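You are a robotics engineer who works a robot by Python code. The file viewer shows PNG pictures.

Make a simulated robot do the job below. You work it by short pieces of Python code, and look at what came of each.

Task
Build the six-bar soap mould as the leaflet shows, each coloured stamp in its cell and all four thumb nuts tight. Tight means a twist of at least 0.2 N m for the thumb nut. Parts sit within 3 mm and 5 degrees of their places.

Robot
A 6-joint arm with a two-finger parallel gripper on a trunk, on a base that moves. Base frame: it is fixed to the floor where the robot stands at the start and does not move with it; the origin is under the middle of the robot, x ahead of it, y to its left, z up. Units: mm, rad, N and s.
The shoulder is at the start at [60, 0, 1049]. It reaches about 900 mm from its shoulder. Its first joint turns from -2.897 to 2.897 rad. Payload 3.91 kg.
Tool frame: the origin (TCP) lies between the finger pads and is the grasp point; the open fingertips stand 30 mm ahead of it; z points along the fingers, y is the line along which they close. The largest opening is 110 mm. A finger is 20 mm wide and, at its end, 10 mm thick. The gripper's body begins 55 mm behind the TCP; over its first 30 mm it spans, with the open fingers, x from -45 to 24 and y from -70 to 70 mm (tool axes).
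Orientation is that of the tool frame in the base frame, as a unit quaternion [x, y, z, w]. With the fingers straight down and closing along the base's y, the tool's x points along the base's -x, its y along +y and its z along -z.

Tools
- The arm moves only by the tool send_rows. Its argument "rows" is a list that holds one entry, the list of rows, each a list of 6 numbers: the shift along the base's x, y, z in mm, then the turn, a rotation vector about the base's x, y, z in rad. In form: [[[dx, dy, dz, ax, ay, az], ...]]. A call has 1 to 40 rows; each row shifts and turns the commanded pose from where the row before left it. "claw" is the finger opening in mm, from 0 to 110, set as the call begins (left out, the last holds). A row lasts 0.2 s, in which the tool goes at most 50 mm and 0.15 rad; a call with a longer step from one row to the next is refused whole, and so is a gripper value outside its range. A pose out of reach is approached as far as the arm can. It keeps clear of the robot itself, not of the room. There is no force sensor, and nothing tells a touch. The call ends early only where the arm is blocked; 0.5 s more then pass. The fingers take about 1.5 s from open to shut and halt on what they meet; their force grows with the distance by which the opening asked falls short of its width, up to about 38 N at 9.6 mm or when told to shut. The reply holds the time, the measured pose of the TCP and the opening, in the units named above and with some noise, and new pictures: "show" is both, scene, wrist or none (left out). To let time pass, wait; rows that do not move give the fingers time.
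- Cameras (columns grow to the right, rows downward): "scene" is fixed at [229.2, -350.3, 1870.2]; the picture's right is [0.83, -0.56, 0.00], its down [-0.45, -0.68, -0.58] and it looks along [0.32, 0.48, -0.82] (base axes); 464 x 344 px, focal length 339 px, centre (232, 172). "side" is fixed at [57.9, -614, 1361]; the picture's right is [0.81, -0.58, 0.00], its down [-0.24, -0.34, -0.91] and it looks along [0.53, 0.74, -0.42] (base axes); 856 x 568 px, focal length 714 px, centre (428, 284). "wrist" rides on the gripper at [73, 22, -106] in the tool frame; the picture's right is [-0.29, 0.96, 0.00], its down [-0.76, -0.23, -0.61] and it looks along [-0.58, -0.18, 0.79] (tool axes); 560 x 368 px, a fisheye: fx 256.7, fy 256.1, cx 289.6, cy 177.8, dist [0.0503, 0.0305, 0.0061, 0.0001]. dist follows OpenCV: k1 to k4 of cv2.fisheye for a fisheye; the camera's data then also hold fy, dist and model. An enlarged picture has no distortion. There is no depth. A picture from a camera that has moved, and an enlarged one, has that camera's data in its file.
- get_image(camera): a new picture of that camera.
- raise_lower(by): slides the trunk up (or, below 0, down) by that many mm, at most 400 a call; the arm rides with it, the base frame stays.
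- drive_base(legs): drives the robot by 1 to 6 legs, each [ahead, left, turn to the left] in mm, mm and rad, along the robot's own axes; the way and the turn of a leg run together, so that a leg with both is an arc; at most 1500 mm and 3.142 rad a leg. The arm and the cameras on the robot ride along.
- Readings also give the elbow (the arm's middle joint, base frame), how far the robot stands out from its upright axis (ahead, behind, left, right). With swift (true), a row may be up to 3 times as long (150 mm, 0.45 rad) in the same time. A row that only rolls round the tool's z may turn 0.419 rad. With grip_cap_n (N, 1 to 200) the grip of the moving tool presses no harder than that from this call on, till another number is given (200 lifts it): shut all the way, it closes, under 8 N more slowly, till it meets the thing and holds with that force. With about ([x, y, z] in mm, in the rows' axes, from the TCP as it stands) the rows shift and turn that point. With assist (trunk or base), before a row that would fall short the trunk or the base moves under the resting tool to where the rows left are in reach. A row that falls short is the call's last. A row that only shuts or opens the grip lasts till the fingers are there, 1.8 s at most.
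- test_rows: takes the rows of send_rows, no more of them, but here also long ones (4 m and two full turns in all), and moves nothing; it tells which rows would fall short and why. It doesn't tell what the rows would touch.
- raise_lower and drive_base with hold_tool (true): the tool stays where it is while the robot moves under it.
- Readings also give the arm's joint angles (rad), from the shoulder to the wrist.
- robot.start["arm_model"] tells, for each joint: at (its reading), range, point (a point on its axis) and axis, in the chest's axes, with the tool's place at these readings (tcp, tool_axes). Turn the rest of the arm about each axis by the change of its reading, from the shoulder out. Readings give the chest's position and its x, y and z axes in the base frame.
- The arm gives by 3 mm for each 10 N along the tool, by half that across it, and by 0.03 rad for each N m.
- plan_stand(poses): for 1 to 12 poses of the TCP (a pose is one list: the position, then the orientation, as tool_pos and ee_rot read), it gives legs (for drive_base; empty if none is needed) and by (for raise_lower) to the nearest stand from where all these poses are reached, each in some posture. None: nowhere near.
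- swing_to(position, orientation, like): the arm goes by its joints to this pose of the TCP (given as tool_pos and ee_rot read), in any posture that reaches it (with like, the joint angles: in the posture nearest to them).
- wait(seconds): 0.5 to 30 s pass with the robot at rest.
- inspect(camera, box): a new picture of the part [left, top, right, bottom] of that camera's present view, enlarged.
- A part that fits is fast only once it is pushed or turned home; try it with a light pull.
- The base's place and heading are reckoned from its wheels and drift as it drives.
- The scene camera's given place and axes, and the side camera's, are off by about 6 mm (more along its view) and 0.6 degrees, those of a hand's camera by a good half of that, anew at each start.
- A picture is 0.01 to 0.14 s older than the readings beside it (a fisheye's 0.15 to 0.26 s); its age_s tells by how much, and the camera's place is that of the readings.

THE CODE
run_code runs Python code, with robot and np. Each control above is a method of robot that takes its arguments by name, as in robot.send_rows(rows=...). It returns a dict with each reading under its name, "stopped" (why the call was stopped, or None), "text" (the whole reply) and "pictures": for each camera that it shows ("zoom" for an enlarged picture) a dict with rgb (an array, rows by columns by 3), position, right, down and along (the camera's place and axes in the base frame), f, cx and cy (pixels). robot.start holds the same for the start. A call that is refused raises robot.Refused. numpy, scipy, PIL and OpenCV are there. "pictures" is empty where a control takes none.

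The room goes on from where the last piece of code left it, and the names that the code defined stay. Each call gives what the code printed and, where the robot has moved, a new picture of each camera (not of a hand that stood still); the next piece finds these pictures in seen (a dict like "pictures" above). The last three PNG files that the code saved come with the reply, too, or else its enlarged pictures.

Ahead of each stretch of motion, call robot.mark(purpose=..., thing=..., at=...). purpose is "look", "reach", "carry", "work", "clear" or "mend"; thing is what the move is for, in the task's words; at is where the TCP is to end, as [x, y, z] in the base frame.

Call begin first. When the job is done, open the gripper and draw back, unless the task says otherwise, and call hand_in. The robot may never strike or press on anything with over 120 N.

Request:
begin()

```text
The code runs in /workdir/runs/start0.
clock: 0.0
tool_pos: [331.0, -122.4, 1183.2]
ee_rot: [-0.001, 1.0, 0.001, 0.0]
finger_gap: 110.0
joint angles: [0.424, -0.023, 0.0, 1.578, 0.0, 1.587, -0.424]
elbow: [22.9, 16.0, 1415.5]
trunk travel left (down, up): [-489.0, 101.0]
robot x, y, heading: [-1.0, -0.7, 0.001]
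stands out: [383.0, 296.0, 296.0, 296.0]
chest position: [-0.0, 0.2, 1048.6]
chest axes: [[1.0, 0.0, -0.0001], [0.0, 1.0, -0.0003], [0.0001, 0.0003, 1.0]]
at 0 s; pictures: scene, wrist, side
```

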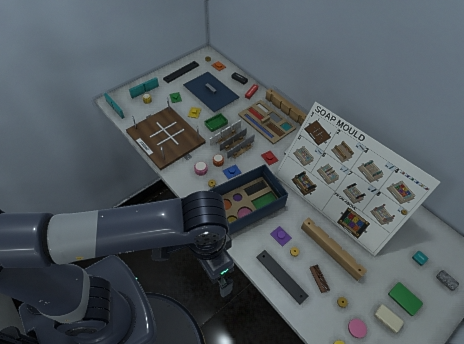

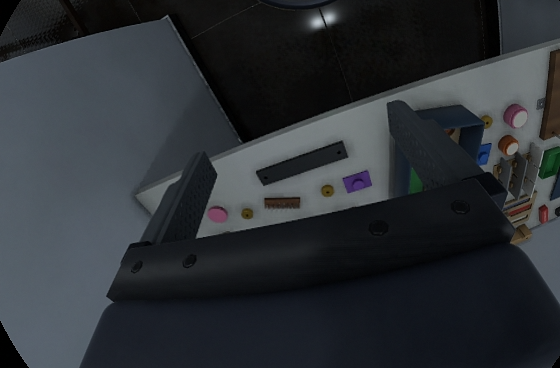

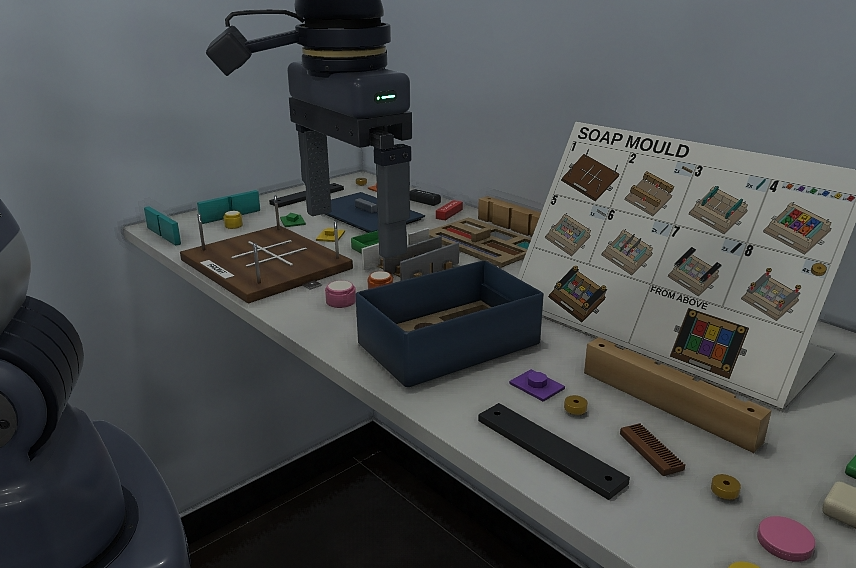

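```python
import numpy as np, cv2, json
from PIL import Image
print({k:v for k,v in robot.start.items() if k not in('pictures',)})
def save(p,name):
    Image.fromarray(p['rgb']).save(name)
r=robot.inspect(camera='side',box=[520,110,856,400])
z=r['pictures']['zoom']; print(z['rgb'].shape,{k:v for k,v in z.items() if k!='rgb'})
save(z,'a.png')
```

```text
{'stopped': None, 'text': 'clock: 0.0\ntool_pos: [331.0, -122.4, 1183.2]\nee_rot: [-0.001, 1.0, 0.001, 0.0]\nfinger_gap: 110.0\njoint angles: [0.424, -0.023, 0.0, 1.578, 0.0, 1.587, -0.424]\nelbow: [22.9, 16.0, 1415.5]\ntrunk travel left (down, up): [-489.0, 101.0]\nrobot x, y, heading: [-1.0, -0.7, 0.001]\nstands out: [383.0, 296.0, 296.0, 296.0]\nchest position: [-0.0, 0.2, 1048.6]\nchest axes: [[1.0, 0.0, -0.0001], [0.0, 1.0, -0.0003], [0.0001, 0.0003, 1.0]]', 'clock': 0.0, 'tool_pos': [331.0, -122.4, 1183.2], 'ee_rot': [-0.001, 1.0, 0.001, 0.0], 'finger_gap': 110.0, 'joint angles': [0.424, -0.023, 0.0, 1.578, 0.0, 1.587, -0.424], 'elbow': [22.9, 16.0, 1415.5], 'trunk travel left (down, up)': [-489.0, 101.0], 'robot x, y, heading': [-1.0, -0.7, 0.001], 'stands out': [383.0, 296.0, 296.0, 296.0], 'chest position': [-0.0, 0.2, 1048.6], 'chest axes': [[1.0, 0.0, -0.0001], [0.0, 1.0, -0.0003], [0.0001, 0.0003, 1.0]], 'arm_model': {'at': [0.42446, -0.02304, 0.0, 1.5776, 0.0, 1.58703, -0.42446], 'range': [[-2.86234, 2.86234], [-1.46608, 2.05949], [0.0, 0.0], [0.03491, 2.6529], [-2.86234, 2.86234], [-2.00713, 2.00713], [-3.00197, 3.00197]], 'point': [[59.9, -0.3, -165.5], [59.9, -0.3, 0.2], [57.6, 0.7, 109.3], [24.9, 15.4, 363.4], [123.3, -29.1, 335.1], [331.5, -123.2, 338.8], [331.5, -123.2, 268.8]], 'axis': [[0.0001, 0.0003, -1.0], [0.4119, 0.9112, 0.0003], [0.0, 0.0, 0.0], [0.4119, 0.9112, 0.0003], [0.9111, -0.4119, 0.0162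], [0.4119, 0.9112, 0.0002], [0.0001, 0.0002, -1.0]], 'slides': [False, False, False, False, False, False, False], 'tcp': [331.5, -123.1, 133.8], 'tool_axes': [[-1.0, 0.0002, -0.0001], [0.0002, 1.0, 0.0002], [0.0001, 0.0002, -1.0]]}}
(568, 856, 3) {'position': array([  57.9, -614. , 1361. ]), 'right': array([ 0.8125, -0.5829,  0.    ]), 'down': array([-0.2431, -0.3389, -0.9089]), 'along': array([ 0.5298,  0.7385, -0.4171]), 'f': 1399.4, 'cx': 17.7, 'cy': 340.8, 'age_s': 0.095}
at 0 s; pictures: a.png
```

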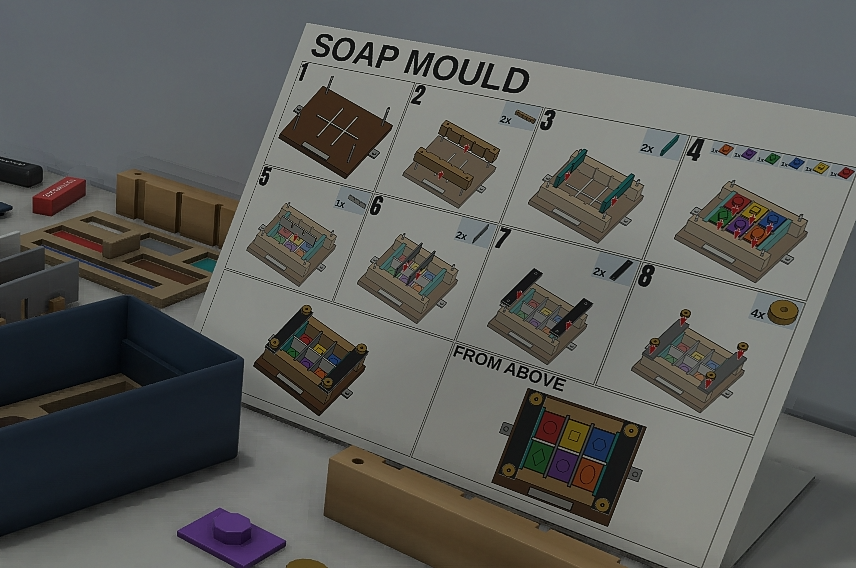

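```python
def zoom(cam,box,name=None):
    z=robot.inspect(camera=cam,box=box)['pictures']['zoom']
    if name: save(z,name)
    return z
zoom('side',[555,140,698,235],'a.png')
zoom('side',[690,155,833,250],'b.png')
zoom('side',[530,195,673,290],'c.png')
```

```text
at 0 s; pictures: a.png, b.png, c.png
```

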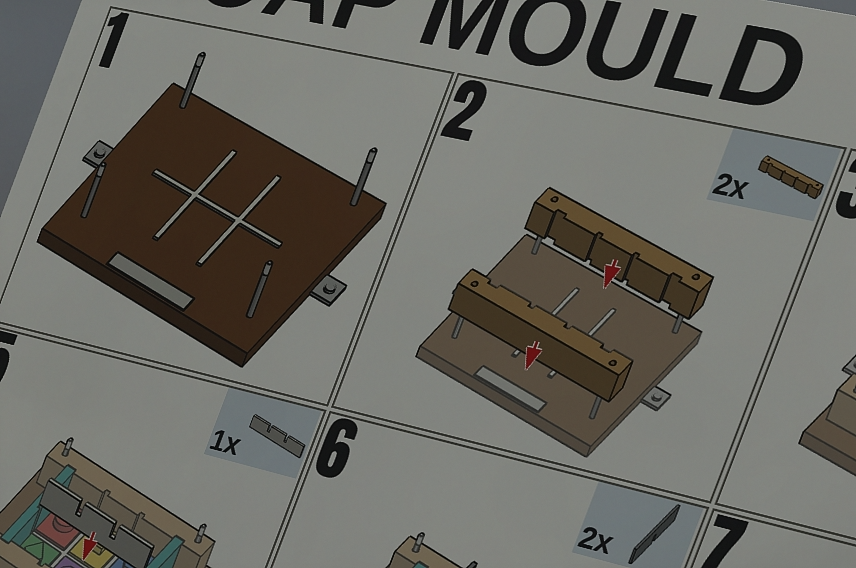

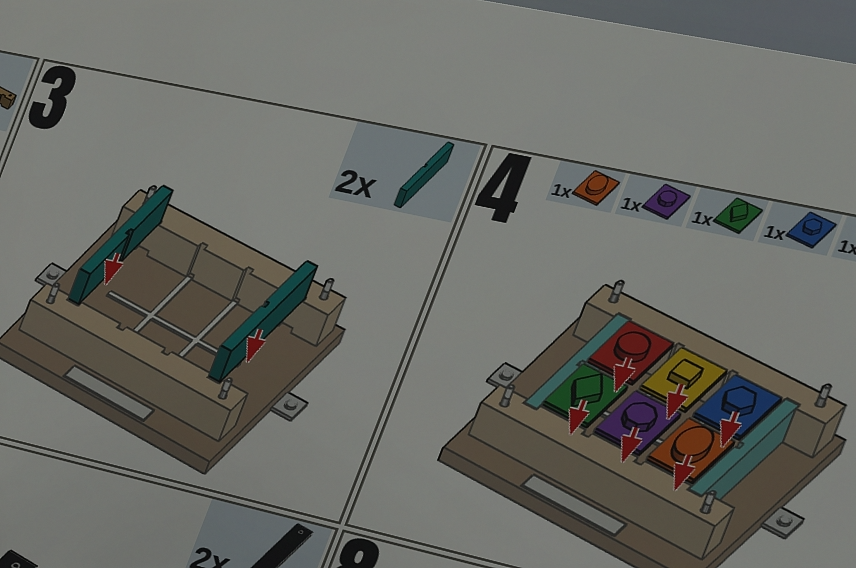

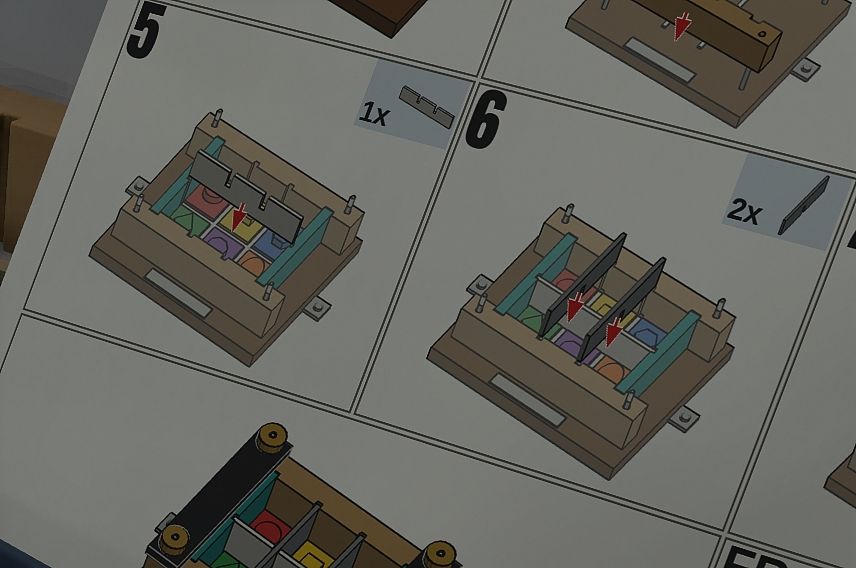

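```python
zoom('side',[660,230,833,335],'a.png')
zoom('side',[640,285,783,385],'b.png')
zoom('side',[745,170,856,255],'c.png')
```

```text
at 0 s; pictures: a.png, b.png, c.png
```

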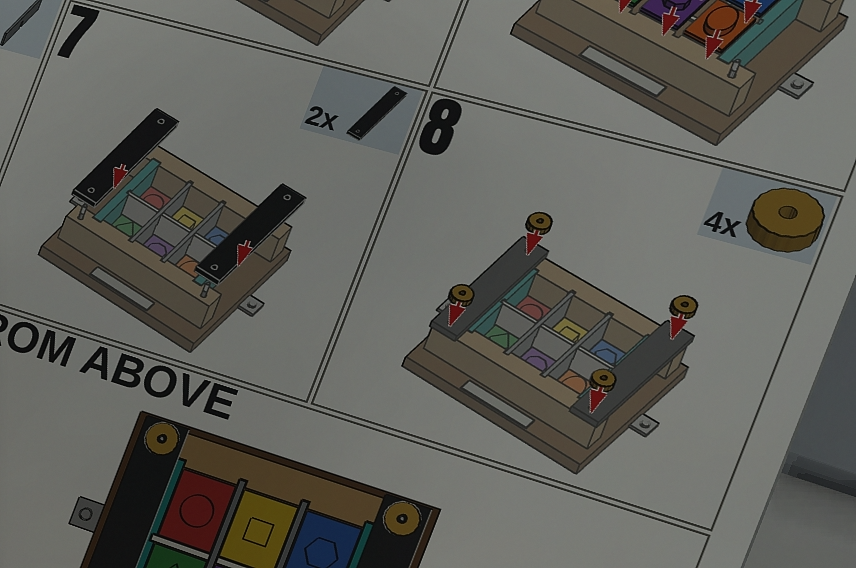

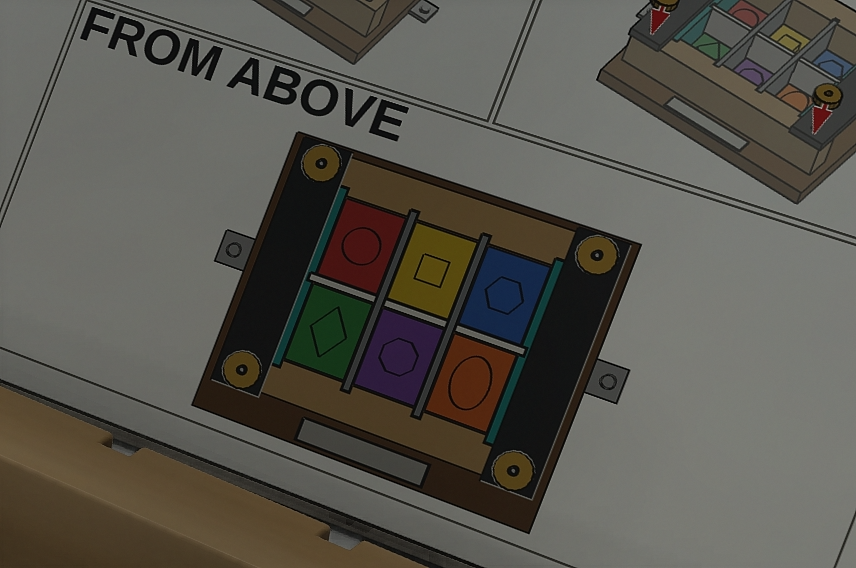

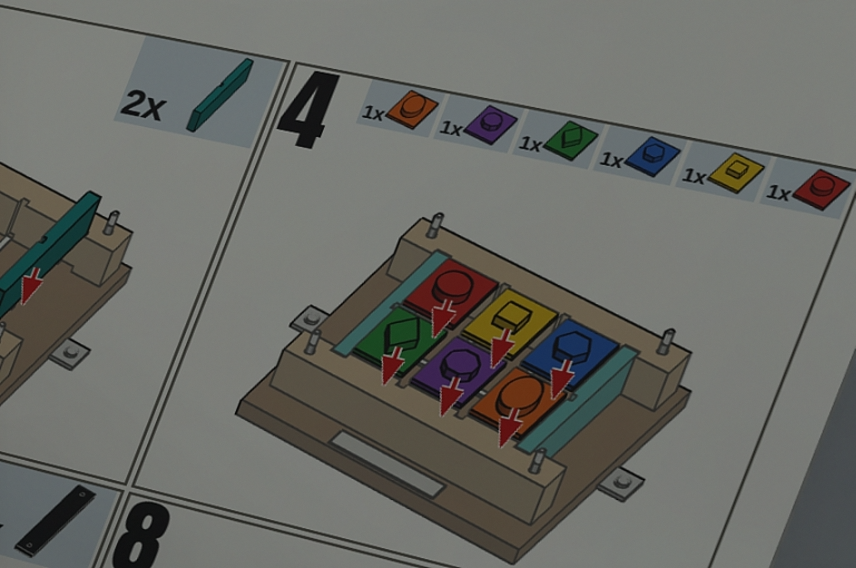

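```python
zoom('side',[130,170,380,320],'a.png')
zoom('side',[310,160,560,320],'b.png')
zoom('side',[460,310,856,568],'c.png')
```

```text
at 0 s; pictures: a.png, b.png, c.png
```

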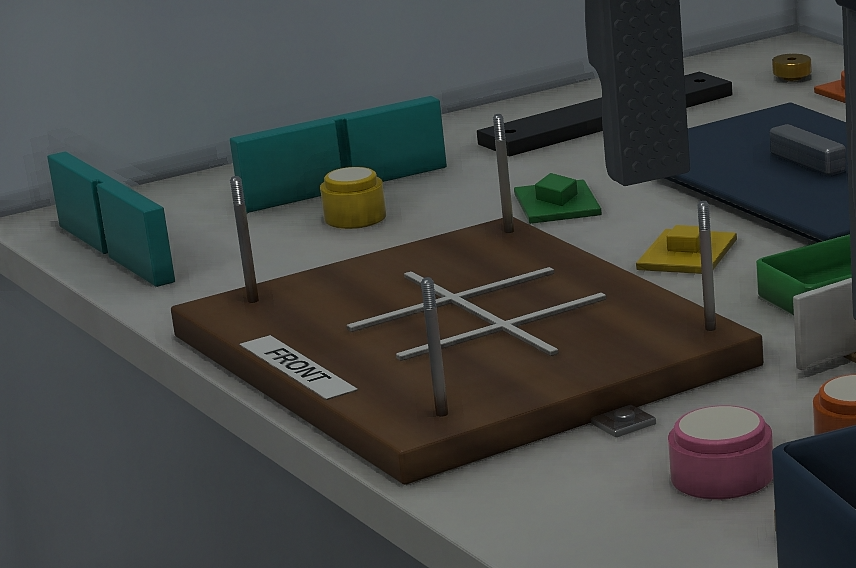

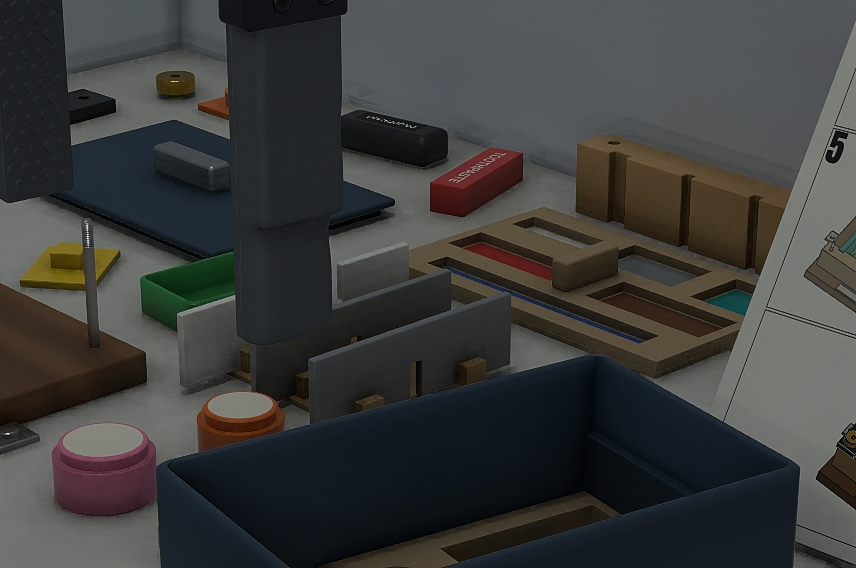

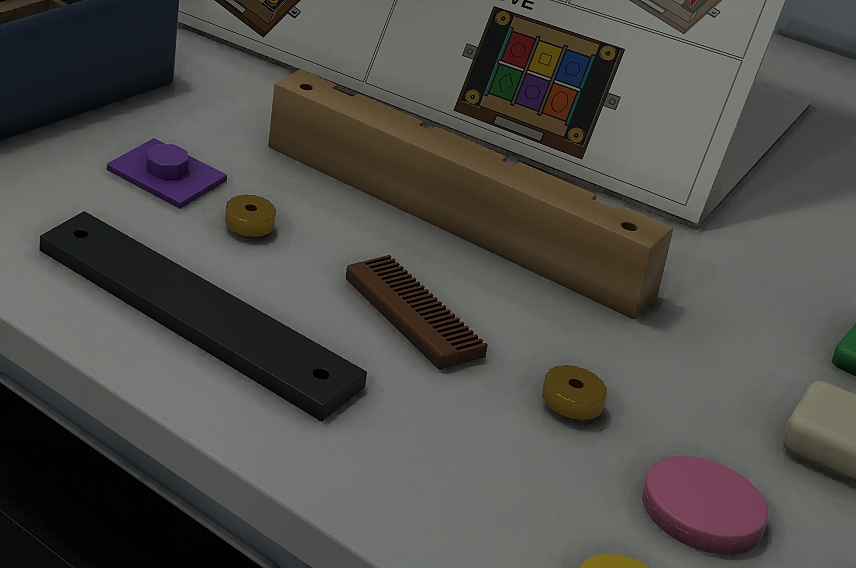

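```python
zoom('scene',[95,50,255,170],'a.png')
zoom('scene',[170,80,320,200],'b.png')
zoom('scene',[240,200,464,344],'c.png')
```

```text
at 0 s; pictures: a.png, b.png, c.png
```

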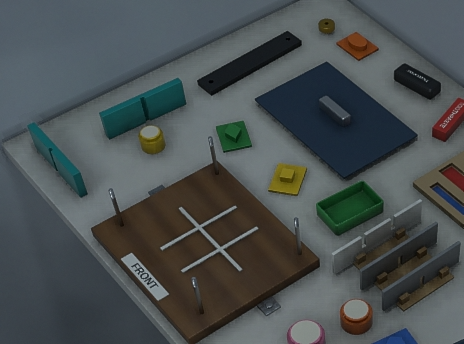

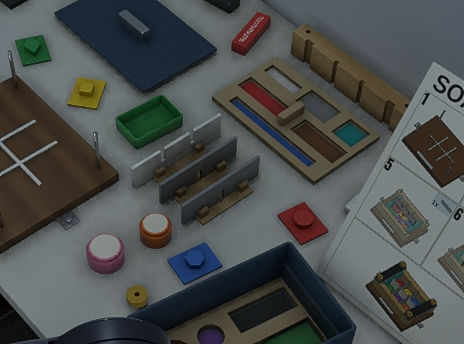

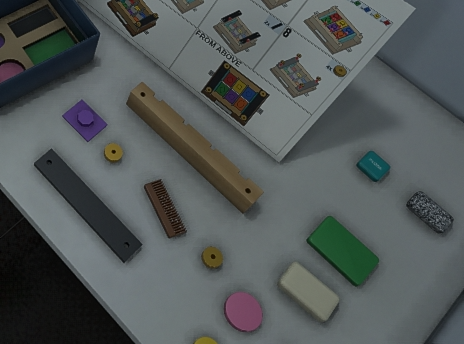

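```python
from scipy.spatial.transform import Rotation as Rot
from scipy.optimize import least_squares
def ray(p,u,v):
    if p.get('dist') is not None and 'fish' in str(p.get('model','')):
        K=np.array([[p['f'],0,p['cx']],[0,p.get('fy',p['f']),p['cy']],[0,0,1.]])
        x,y=cv2.fisheye.undistortPoints(np.array([[[u,v]]],float),K,np.array(p['dist'],float))[0,0]
    else:
        x=(u-p['cx'])/p['f'];y=(v-p['cy'])/p.get('fy',p['f'])
    d=x*np.array(p['right'])+y*np.array(p['down'])+np.array(p['along'])
    return np.array(p['position'],float),d/np.linalg.norm(d)
def onz(p,u,v,z):
    o,d=ray(p,u,v); return o+d*(z-o[2])/d[2]
def proj(p,X):
    X=np.atleast_2d(np.array(X,float))-np.array(p['position'])
    c=np.stack([X@np.array(p['right']),X@np.array(p['down']),X@np.array(p['along'])],1)
    if p.get('dist') is not None and 'fish' in str(p.get('model','')):
        r=np.hypot(c[:,0],c[:,1]);th=np.arctan2(r,c[:,2]);k=p['dist']
        td=th*(1+k[0]*th**2+k[1]*th**4+k[2]*th**6+k[3]*th**8)
        s=td/np.maximum(r,1e-9)
        return np.stack([p['f']*c[:,0]*s+p['cx'],p.get('fy',p['f'])*c[:,1]*s+p['cy']],1)
    return np.stack([p['f']*c[:,0]/c[:,2]+p['cx'],p.get('fy',p['f'])*c[:,1]/c[:,2]+p['cy']],1)
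def tri(obs):
    A=np.zeros((3,3));b=np.zeros(3);R=[]
    for p,u,v in obs:
        o,d=ray(p,u,v);M=np.eye(3)-np.outer(d,d);A+=M;b+=M@o;R.append((M,o))
    X=np.linalg.solve(A,b)
    return X,[round(float(np.linalg.norm(M@(X-o))),2) for M,o in R]
np.set_printoptions(precision=2,suppress=True,linewidth=160)
S0=robot.start['pictures'] if 'pictures' in robot.start else None
print(S0.keys() if S0 else None)
for k,p in (S0 or seen).items(): print(k,{a:b for a,b in p.items() if a!='rgb'})
def up(z,s):
    im=cv2.resize(z['rgb'],None,fx=s,fy=s,interpolation=cv2.INTER_CUBIC)
    q=dict(z);q['rgb']=im;q['f']=z['f']*s;q['cx']=(z['cx']+.5)*s-.5;q['cy']=(z['cy']+.5)*s-.5
    if 'fy' in z: q['fy']=z['fy']*s
    return q
def bright(z,g=0.6):
    q=dict(z);q['rgb']=(255*(z['rgb']/255.)**g).astype(np.uint8);return q
zA=zoom('side',[172,185,360,310]);save(bright(zA),'a.png')
zB=up(zoom('scene',[120,95,212,175]),2);save(bright(zB),'b.png')
```

```text
dict_keys(['scene', 'wrist', 'side'])
scene {'position': array([ 229.2, -350.3, 1870.2]), 'right': array([ 0.83, -0.56,  0.  ]), 'down': array([-0.45, -0.68, -0.58]), 'along': array([ 0.32,  0.48, -0.82]), 'f': 339.0, 'cx': 232.0, 'cy': 172.0, 'age_s': 0.099}
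wrist {'position': array([ 258.5, -101. , 1288. ]), 'right': array([ 0.29,  0.96, -0.  ]), 'down': array([ 0.76, -0.23,  0.61]), 'along': array([ 0.58, -0.18, -0.79]), 'f': 256.7, 'cx': 289.6, 'cy': 177.8, 'fy': 256.1, 'dist': array([0.05, 0.03, 0.01, 0.  ]), 'model': 'fisheye', 'age_s': 0.209}
side {'position': array([  57.9, -614. , 1361. ]), 'right': array([ 0.81, -0.58,  0.  ]), 'down': array([-0.24, -0.34, -0.91]), 'along': array([ 0.53,  0.74, -0.42]), 'f': 714.5, 'cx': 428.0, 'cy': 284.0, 'age_s': 0.095}
at 0 s; pictures: a.png, b.png
```

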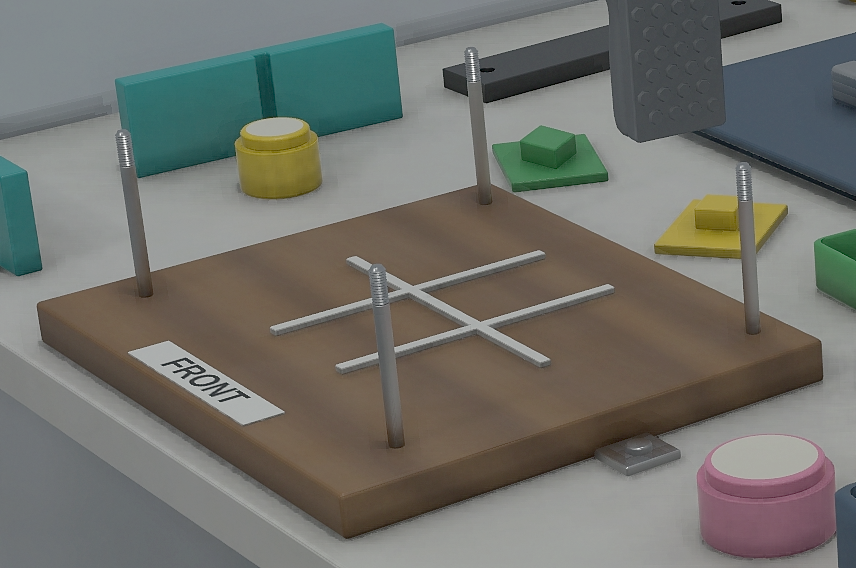

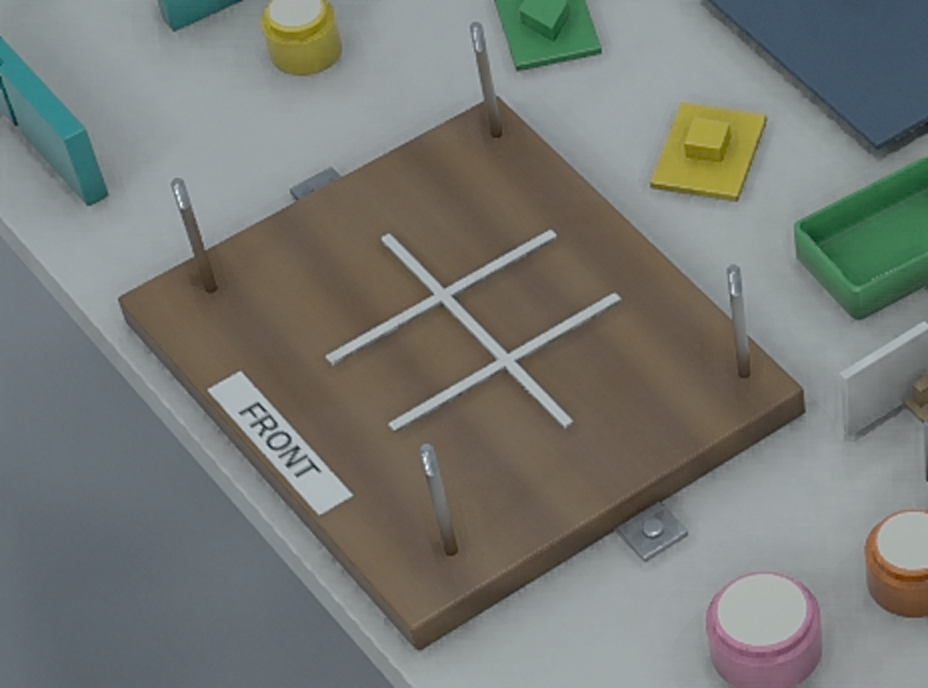

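```python
pts={'FLtop':((123,130),(179,180)),'FLb':((145,294),(210,288)),'BLtop':((471,47),(477,24)),'BLb':((485,202),(496,133)),
'BRtop':((743,163),(733,266)),'BRb':((753,331),(744,373)),'FRtop':((377,264),(427,446)),'FRb':((396,444),(451,550)),
'cFL':((38,304),(119,299)),'cFR':((342,497),(416,628)),'cBR':((822,341),(804,391)),'cFRlow':((346,538),(419,649)),
'ribL':((352,258),(386,237)),'ribR':((543,361),(569,423)),'r1f':((272,328),(329,359)),'r1b':((543,252),(554,233)),'r2f':((338,367),(391,425)),'r2b':((612,287),(619,296))}
for k,(a,b) in pts.items(): print(k,*tri([(zA,*a),(zB,*b)]))
```

```text
FLtop [430.93 621.94 940.09] [4.77, 4.77]
FLb [429.76 622.72 870.15] [5.72, 5.72]
BLtop [586.31 635.71 942.  ] [4.92, 4.92]
BLb [585.98 637.24 871.68] [5.68, 5.68]
BRtop [607.96 438.61 942.37] [5.33, 5.33]
BRb [607.39 438.32 872.96] [5.85, 5.85]
FRtop [452.52 423.05 941.38] [4.96, 4.96]
FRb [451.75 423.39 871.32] [5.62, 5.62]
cFL [392.24 641.48 868.49] [5.6, 5.6]
cFR [420.17 396.36 869.2 ] [4.98, 4.98]
cBR [624.49 414.32 872.69] [5.91, 5.91]
cFRlow [419.77 397.71 852.7 ] [5.55, 5.55]
ribL [510.79 603.29 873.48] [5.69, 5.69]
ribR [526.84 455.9  874.13] [5.03, 5.03]
r1f [455.31 549.75 873.57] [5.41, 5.41]
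r1b [576.83 560.9  874.51] [5.73, 5.73]
r2f [461.49 499.77 872.77] [5.63, 5.63]
r2b [582.76 509.78 874.08] [5.58, 5.58]
at 0 s; pictures: none, as the robot has not moved
```

```python
Z={}
Z['s1']=up(zoom('scene',[100,52,200,127]),2);save(bright(Z['s1']),'a.png')
Z['s2']=up(zoom('scene',[180,45,280,120]),2);save(bright(Z['s2']),'b.png')
Z['s3']=up(zoom('scene',[190,115,290,190]),2);save(bright(Z['s3']),'c.png')
```

```text
at 0 s; pictures: a.png, b.png, c.png
```

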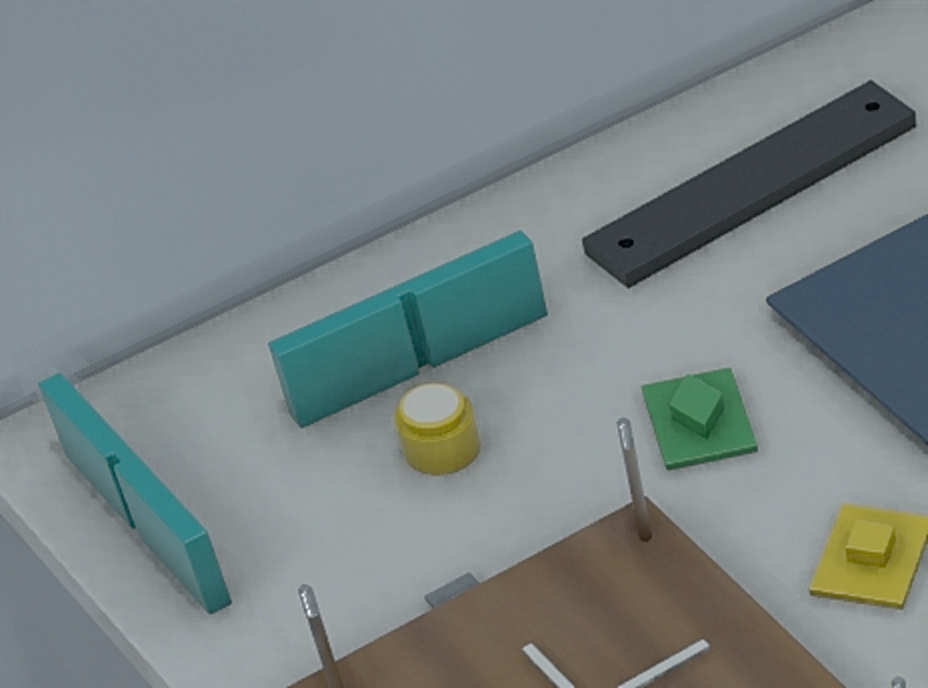

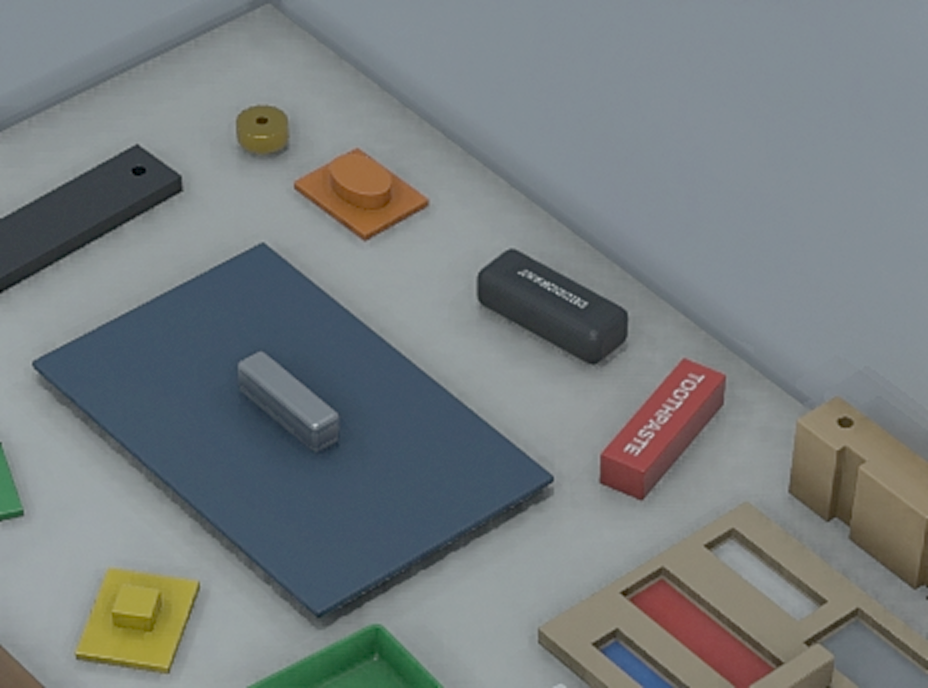

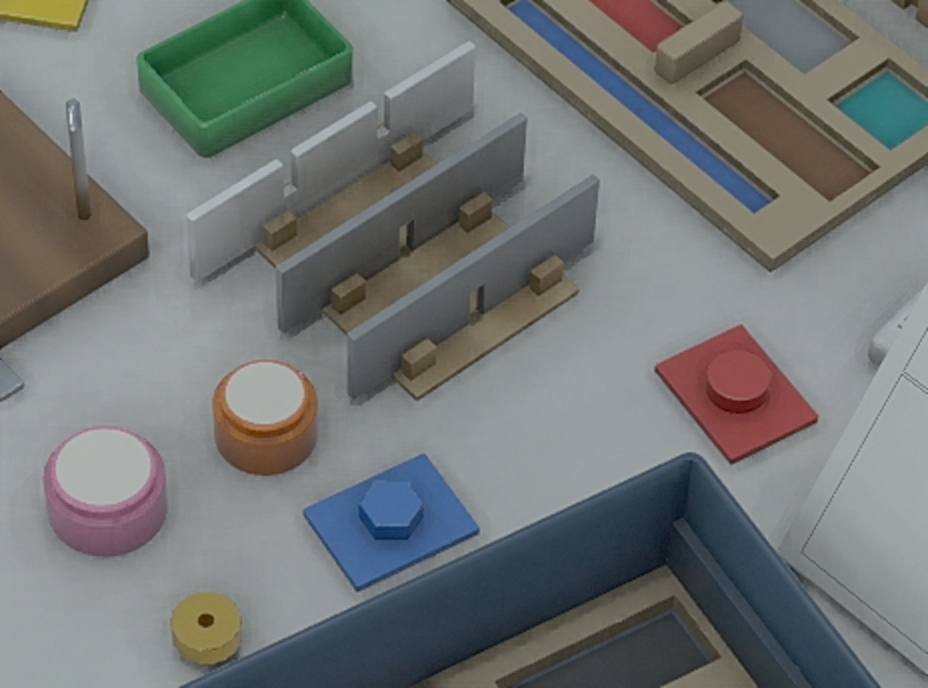

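```python
Z['s4']=up(zoom('scene',[230,75,330,150]),2);save(bright(Z['s4']),'a.png')
Z['s5']=up(zoom('scene',[250,212,380,312]),2);save(bright(Z['s5']),'b.png')
Z['s6']=up(zoom('scene',[0,0,464,344]),2);save(bright(Z['s6']),'c.png')
```

```text
at 0 s; pictures: a.png, b.png, c.png
```

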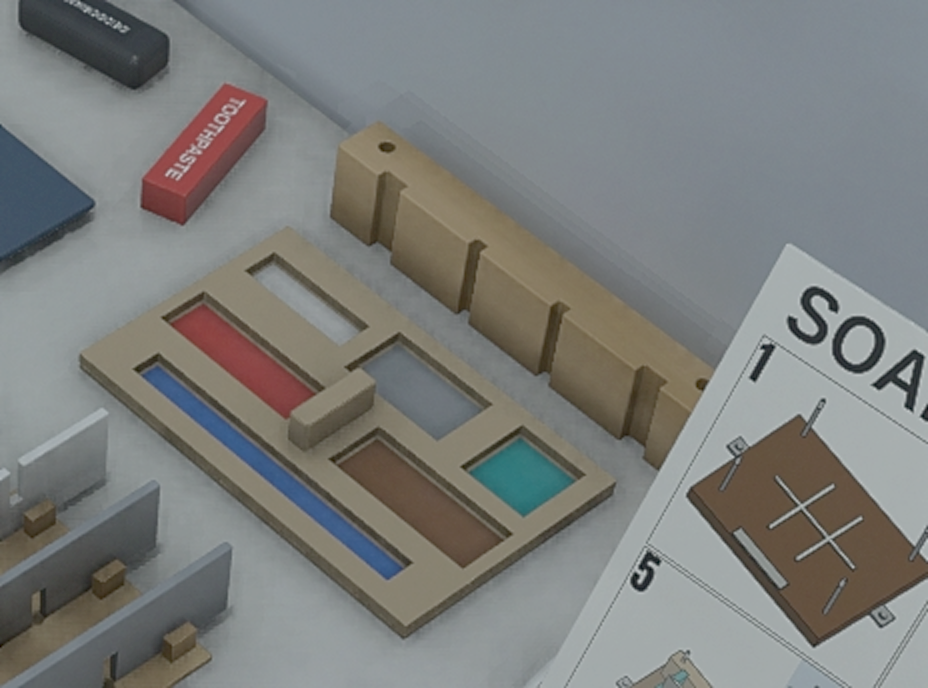

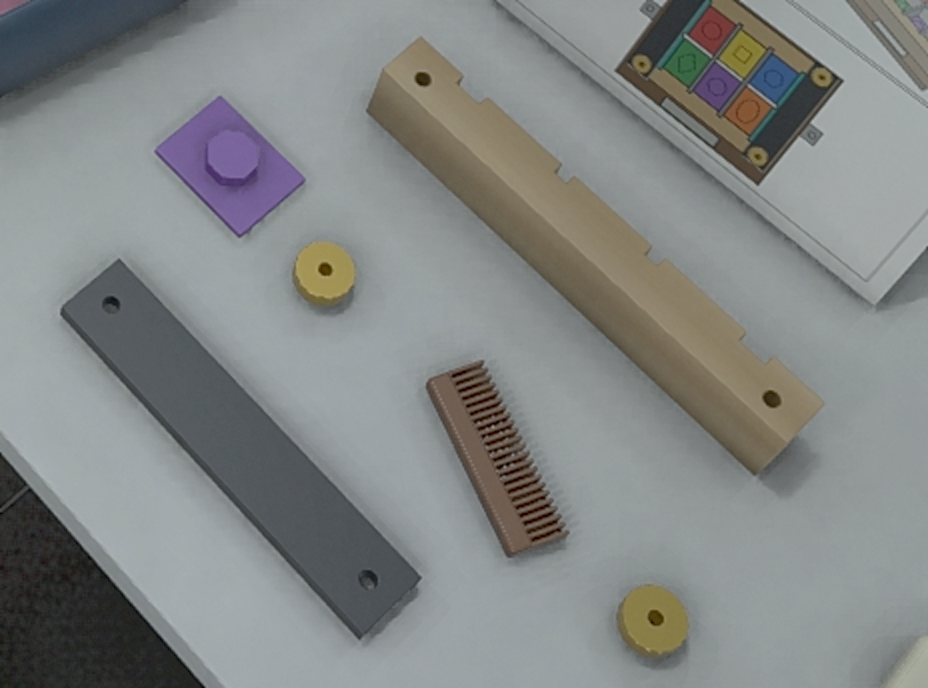

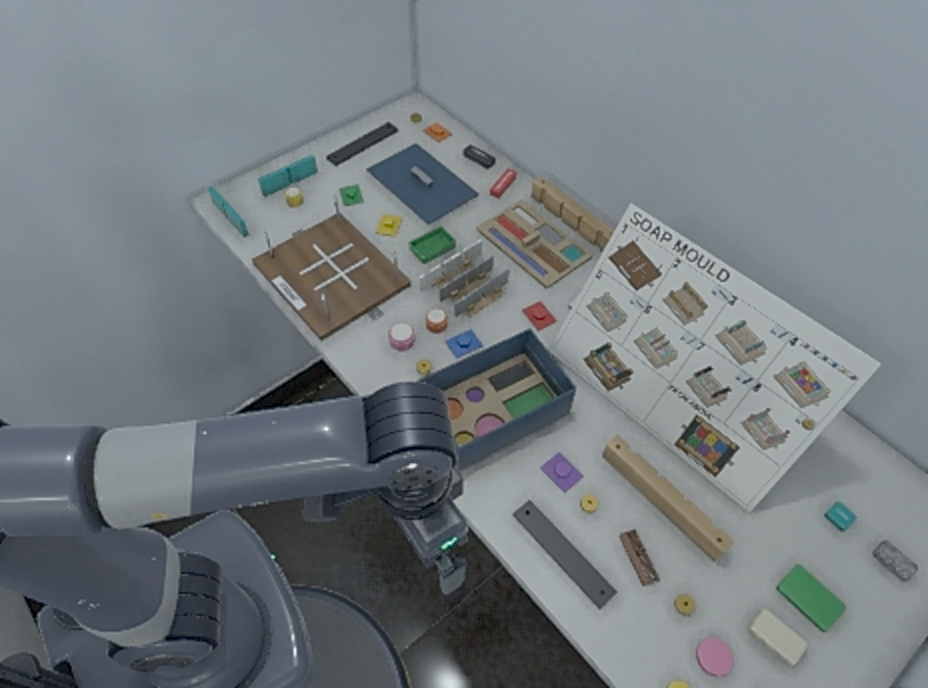

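```python
T=853
def m(k,name,u,v,h=0): 
    X=onz(Z[k],u,v,T+h);print(name,X);return X
for a in [('s1','tealA top',50,381,40),('s1','tealA top',196,535,40),('s1','tealB',274,346,40),('s1','tealB',526,236,40),('s1','bar1 h',626,243,10),('s1','bar1 h',872,106,10),
('s1','green',696,400,14),('s1','yellow',870,535,14),('s1','jarY',432,404,25),('s1','table corner',0,420,0),('s1','table left edge',870,0,0),
('s2','nut far',262,121,12),('s2','orange',360,177,14),('s2','table corner',270,5,0),('s2','railB hole',845,422,40),('s4','railB hole2',701,384,40),('s4','leaflet top',790,245,250),
('s3','longdiv',190,220,40),('s3','longdiv',473,45,40),('s3','div1',279,267,40),('s3','div1',524,118,40),('s3','div2',351,336,40),('s3','div2',596,180,40),
('s3','red',738,374,14),('s3','blue',391,503,14),('s3','nut',206,620,12),('s3','box corner',692,456,70),
('s5','purple',232,153,14),('s5','nut',325,269,12),('s5','nut',655,618,12),('s5','bar2 h',111,304,10),('s5','bar2 h',368,579,10),('s5','railF h',423,78,40),('s5','railF h',771,399,40),('s5','table front',0,435,0),('s5','table front',228,688,0)]: m(*a)
Z['d1']=zoom('side',[560,310,790,463]);save(bright(Z['d1']),'a.png')
Z['d2']=zoom('side',[470,360,700,513]);save(bright(Z['d2']),'b.png')
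Z['d3']=zoom('side',[280,110,450,290]);save(bright(Z['d3']),'c.png')
```

```text
tealA top [392.89 860.82 893.  ]
tealA top [409.06 730.06 893.  ]
tealB [488.39 825.64 893.  ]
tealB [620.8  830.94 893.  ]
bar1 h [671.44 835.04 863.  ]
bar1 h [826.04 860.37 863.  ]
green [644.83 711.76 867.  ]
yellow [668.   588.88 867.  ]
jarY [537.04 765.88 878.  ]
table corner [369.7  897.78 853.  ]
table left edge [876.19 950.8  853.  ]
nut far [898.65 857.32 865.  ]
orange [914.92 787.95 867.  ]
table corner [963.22 956.01 853.  ]
railB hole [987.62 482.13 893.  ]
railB hole2 [1008.38  285.2   893.  ]
leaflet top [ 912.16  183.02 1103.  ]
longdiv [629.86 398.48 893.  ]
longdiv [783.68 415.29 893.  ]
div1 [646.84 356.72 893.  ]
div1 [777.47 368.26 893.  ]
div2 [651.47 310.21 893.  ]
div2 [782.32 322.99 893.  ]
red [783.37 223.18 867.  ]
blue [629.27 248.08 867.  ]
nut [539.48 242.73 865.  ]
box corner [713.93 169.51 923.  ]
purple [619.23 -51.03 867.  ]
nut [ 619.38 -118.58  865.  ]
nut [ 635.06 -312.46  865.  ]
bar2 h [529.44 -77.39 863.  ]
bar2 h [ 546.88 -233.89  863.  ]
railF h [706.31 -78.41 893.  ]
railF h [ 728.95 -275.63  893.  ]
table front [455.81 -95.65 853.  ]
table front [ 473.26 -234.16  853.  ]
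at 0 s; pictures: a.png, b.png, c.png
```

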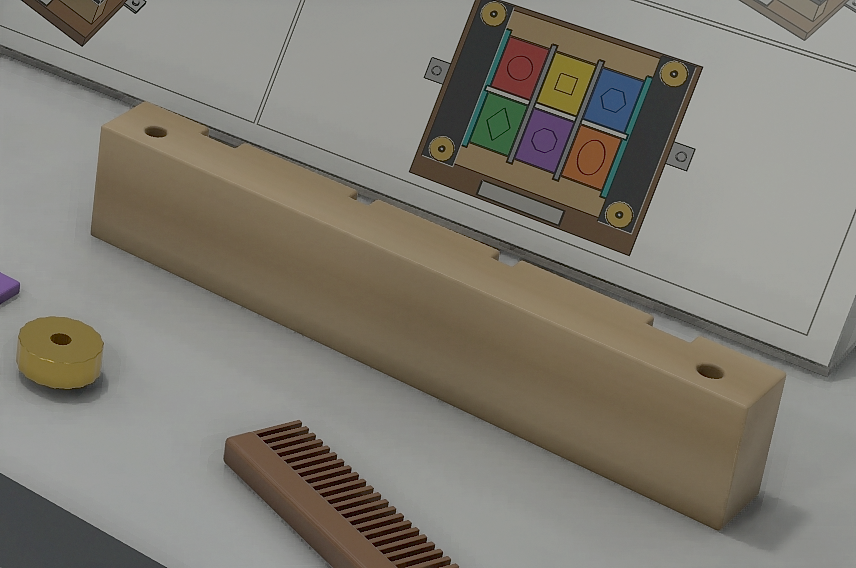

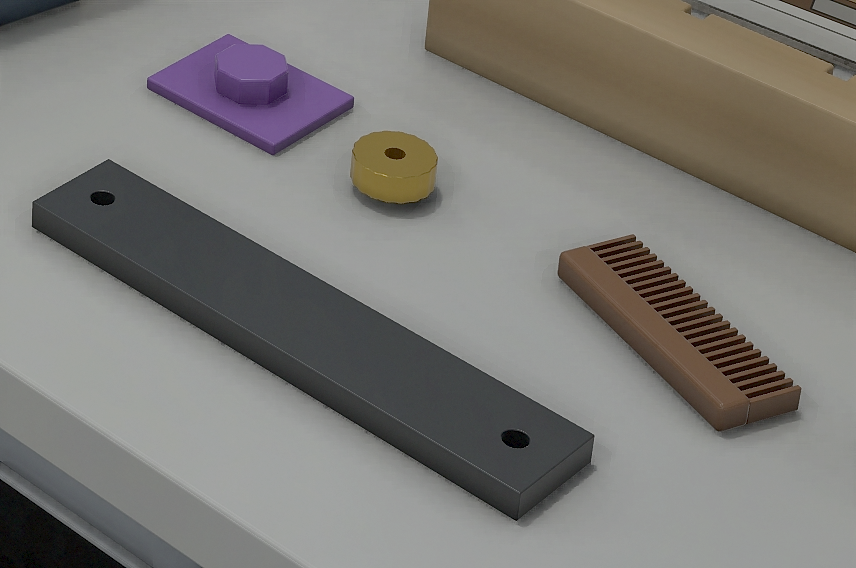

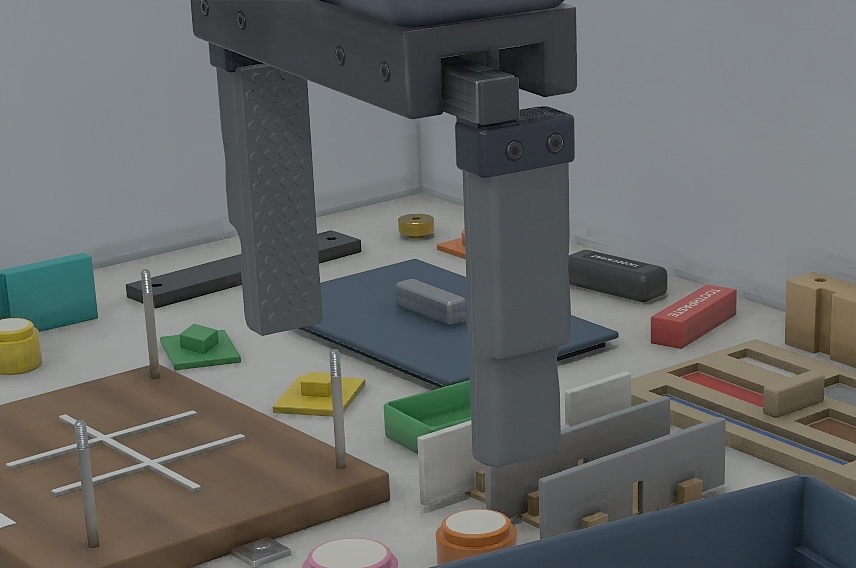

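```python
Z['d0']=robot.get_image(camera='side')['pictures']['side'];save(bright(Z['d0'],.45),'a.png')
Z['s7']=up(zoom('scene',[0,170,240,344]),2);save(bright(Z['s7'],.45),'b.png')
Z['w0']=robot.get_image(camera='wrist')['pictures']['wrist'];save(bright(up(Z['w0'],2),.45),'c.png')
for P in ([998,384,915],[900,857,890],[717,-177,915],[635,-312,890],[520,530,960]):
    print(P,robot.plan_stand(poses=[P+[0,1,0,0]])['text'])
```

```text
[998, 384, 915] legs: [[450.0, 225.0, 0.0], [0.0, 0.0, 0.262]]
by: -100.0
[900, 857, 890] legs: [[375.0, 525.0, 0.0]]
by: -100.0
[717, -177, 915] legs: [[150.0, 0.0, 0.0]]
by: 0.0
[635, -312, 890] legs: [[75.0, -75.0, 0.0]]
by: 0.0
[520, 530, 960] legs: [[75.0, 150.0, 0.0]]
by: 0.0
at 0 s; pictures: scene, wrist, side, a.png, b.png, c.png
```

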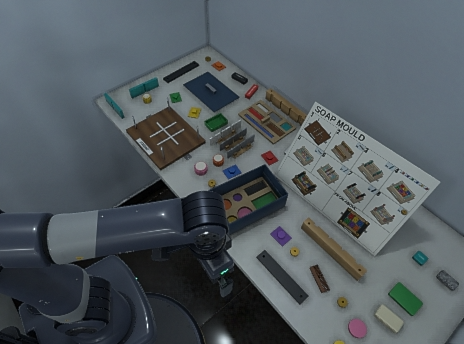

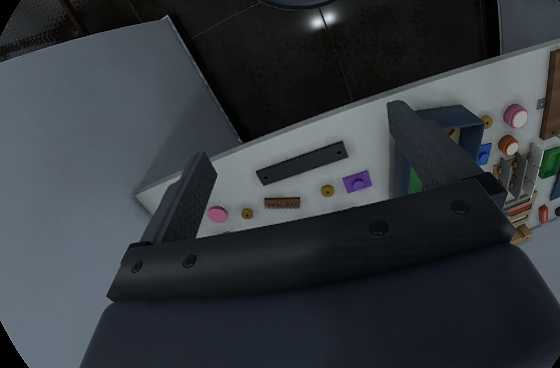

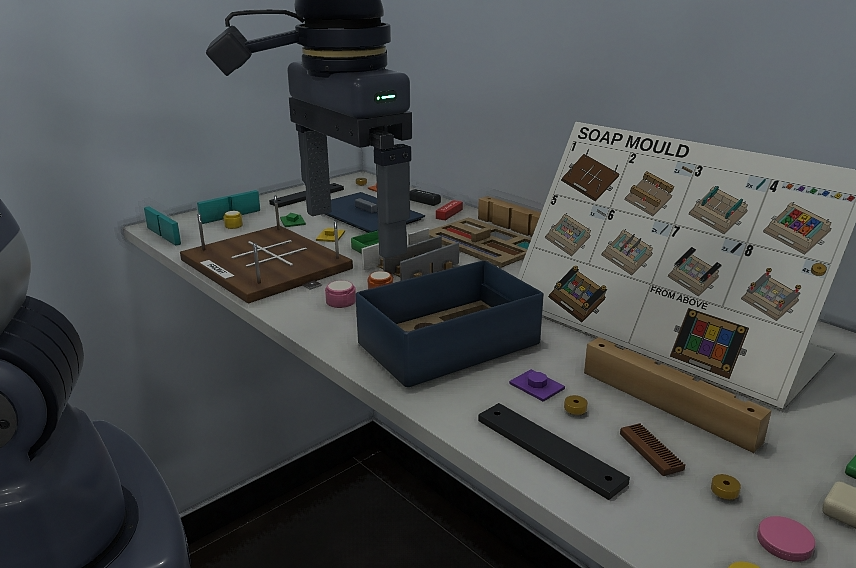

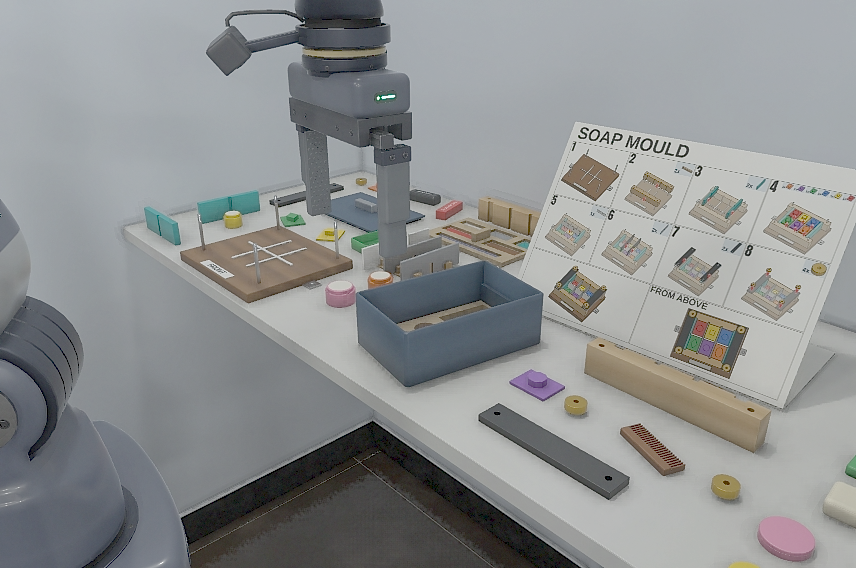

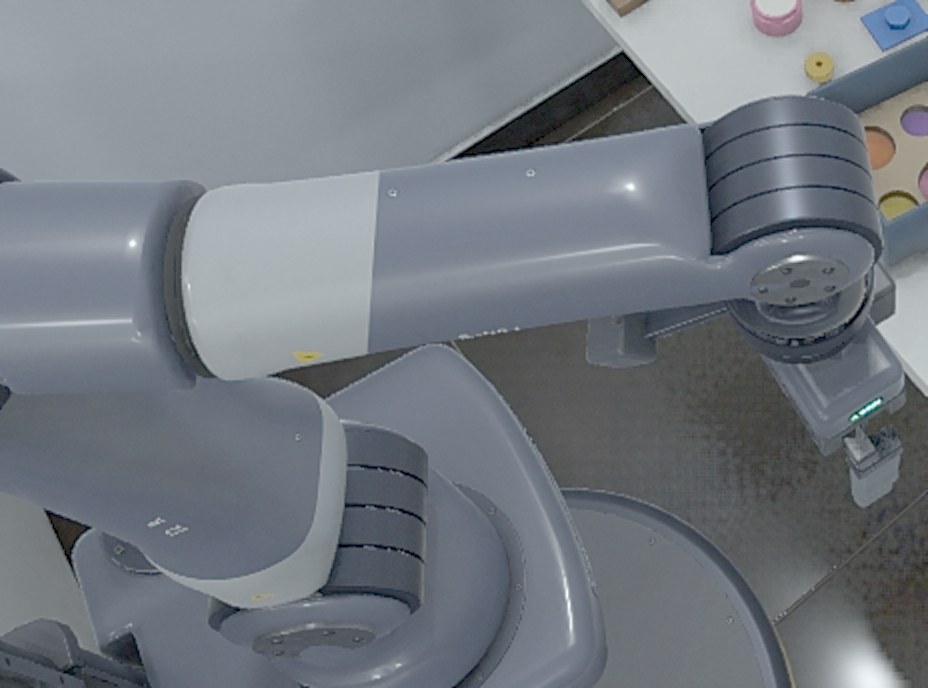

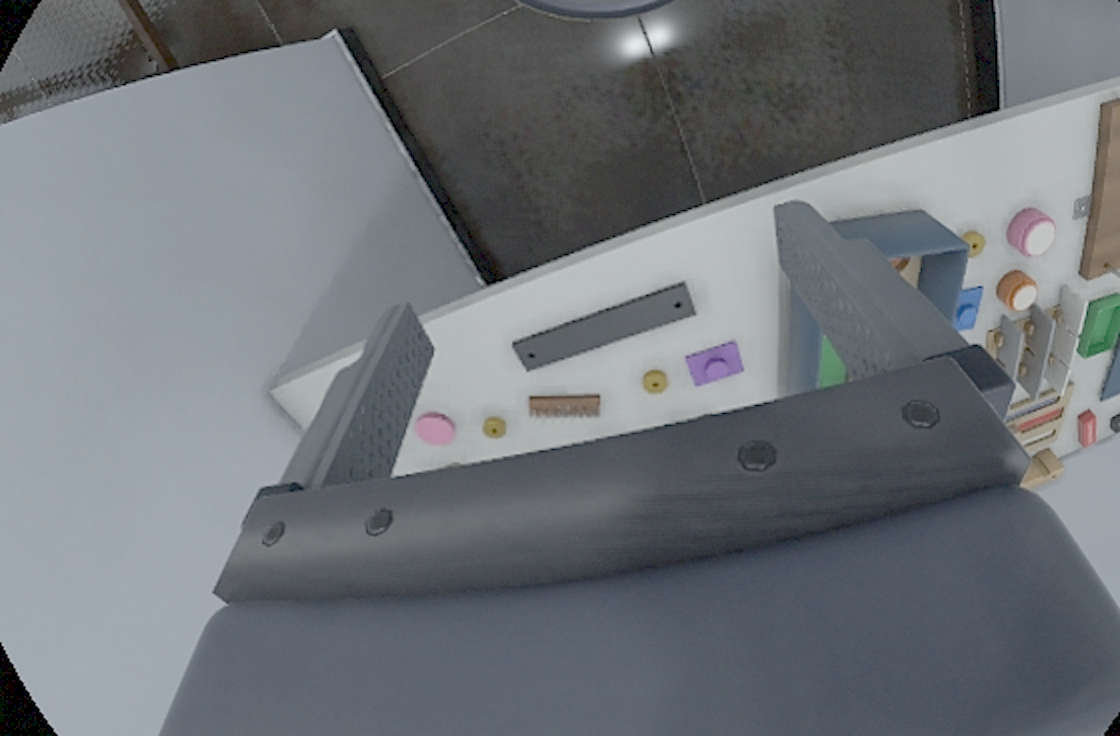

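```python
for z in (860,884):
  print(z,[onz(Z['s7'],u,v,z) for u,v in [(440,345),(470,362),(540,470),(590,580),(605,660),(330,400)]])
  print(z,[onz(Z['d0'],u,v,z) for u,v in [(100,421),(130,440),(165,485),(188,560)]])
print(tri([(Z['s7'],445,346),(Z['d0'],105,421)]))
for z in (250,300,350): print('base',z,[onz(Z['s7'],u,v,z) for u,v in [(570,488),(700,535),(790,670)]])
print('floor corner',onz(Z['d0'],372,443,0),onz(Z['d0'],190,545,0),onz(Z['d0'],540,568,0))
w=up(Z['w0'],2)
print('right wall',onz(w,272,388,853),onz(w,352,30,0),onz(w,497,280,0),'left wall',onz(w,978,100,0),onz(w,975,10,0))
print('table front',onz(w,560,262,853),onz(w,1000,115,853))
```

```text
860 [array([144.56, 185.13, 860.  ]), array([158.97, 158.46, 860.  ]), array([169.26,  49.22, 860.  ]), array([165.94, -43.38, 860.  ]), array([151.23, -97.25, 860.  ]), array([ 55.34, 190.6 , 860.  ])]
860 [array([151.26, 183.28, 860.  ]), array([170.1 , 124.72, 860.  ]), array([178.79,  24.71, 860.  ]), array([164.19, -90.05, 860.  ])]
884 [array([146.57, 172.4 , 884.  ]), array([160.64, 146.37, 884.  ]), array([170.68,  39.73, 884.  ]), array([167.44, -50.68, 884.  ]), array([ 153.09, -103.26,  884.  ]), array([ 59.47, 177.75, 884.  ])]
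884 [array([146.79, 145.09, 884.  ]), array([164.72,  89.34, 884.  ]), array([173.  ,  -5.88, 884.  ]), array([ 159.1 , -115.15,  884.  ])]
(array([151.86, 179.7 , 861.65]), [4.3, 4.3])
base 250 [array([154.11, 250.52, 250.  ]), array([258.52, 115.01, 250.  ]), array([272.16, -69.08, 250.  ])]
base 300 [array([156.43, 231.97, 300.  ]), array([257.61, 100.65, 300.  ]), array([270.84, -77.76, 300.  ])]
base 350 [array([158.75, 213.43, 350.  ]), array([256.71,  86.29, 350.  ]), array([269.51, -86.44, 350.  ])]
floor corner [963.29 943.47   0.  ] [367.4  855.56   0.  ] [1038.01  281.98    0.  ]
right wall [ 513.44 -582.1   853.  ] [ 104.73 -623.2     0.  ] [ 868.86 -536.42    0.  ] left wall [674.07 905.75   0.  ] [433.41 891.49   0.  ]
table front [ 464.44 -183.56  853.  ] [416.98 266.15 853.  ]
at 0 s; pictures: none, as the robot has not moved
```

```python
Z['d4']=zoom('side',[420,165,563,260]);save(bright(Z['d4']),'a.png')
Z['d5']=zoom('side',[270,150,413,245]);save(bright(Z['d5']),'b.png')
Z['s8']=up(zoom('scene',[245,70,323,128]),2);save(bright(Z['s8']),'c.png')
```

```text
at 0 s; pictures: a.png, b.png, c.png
```

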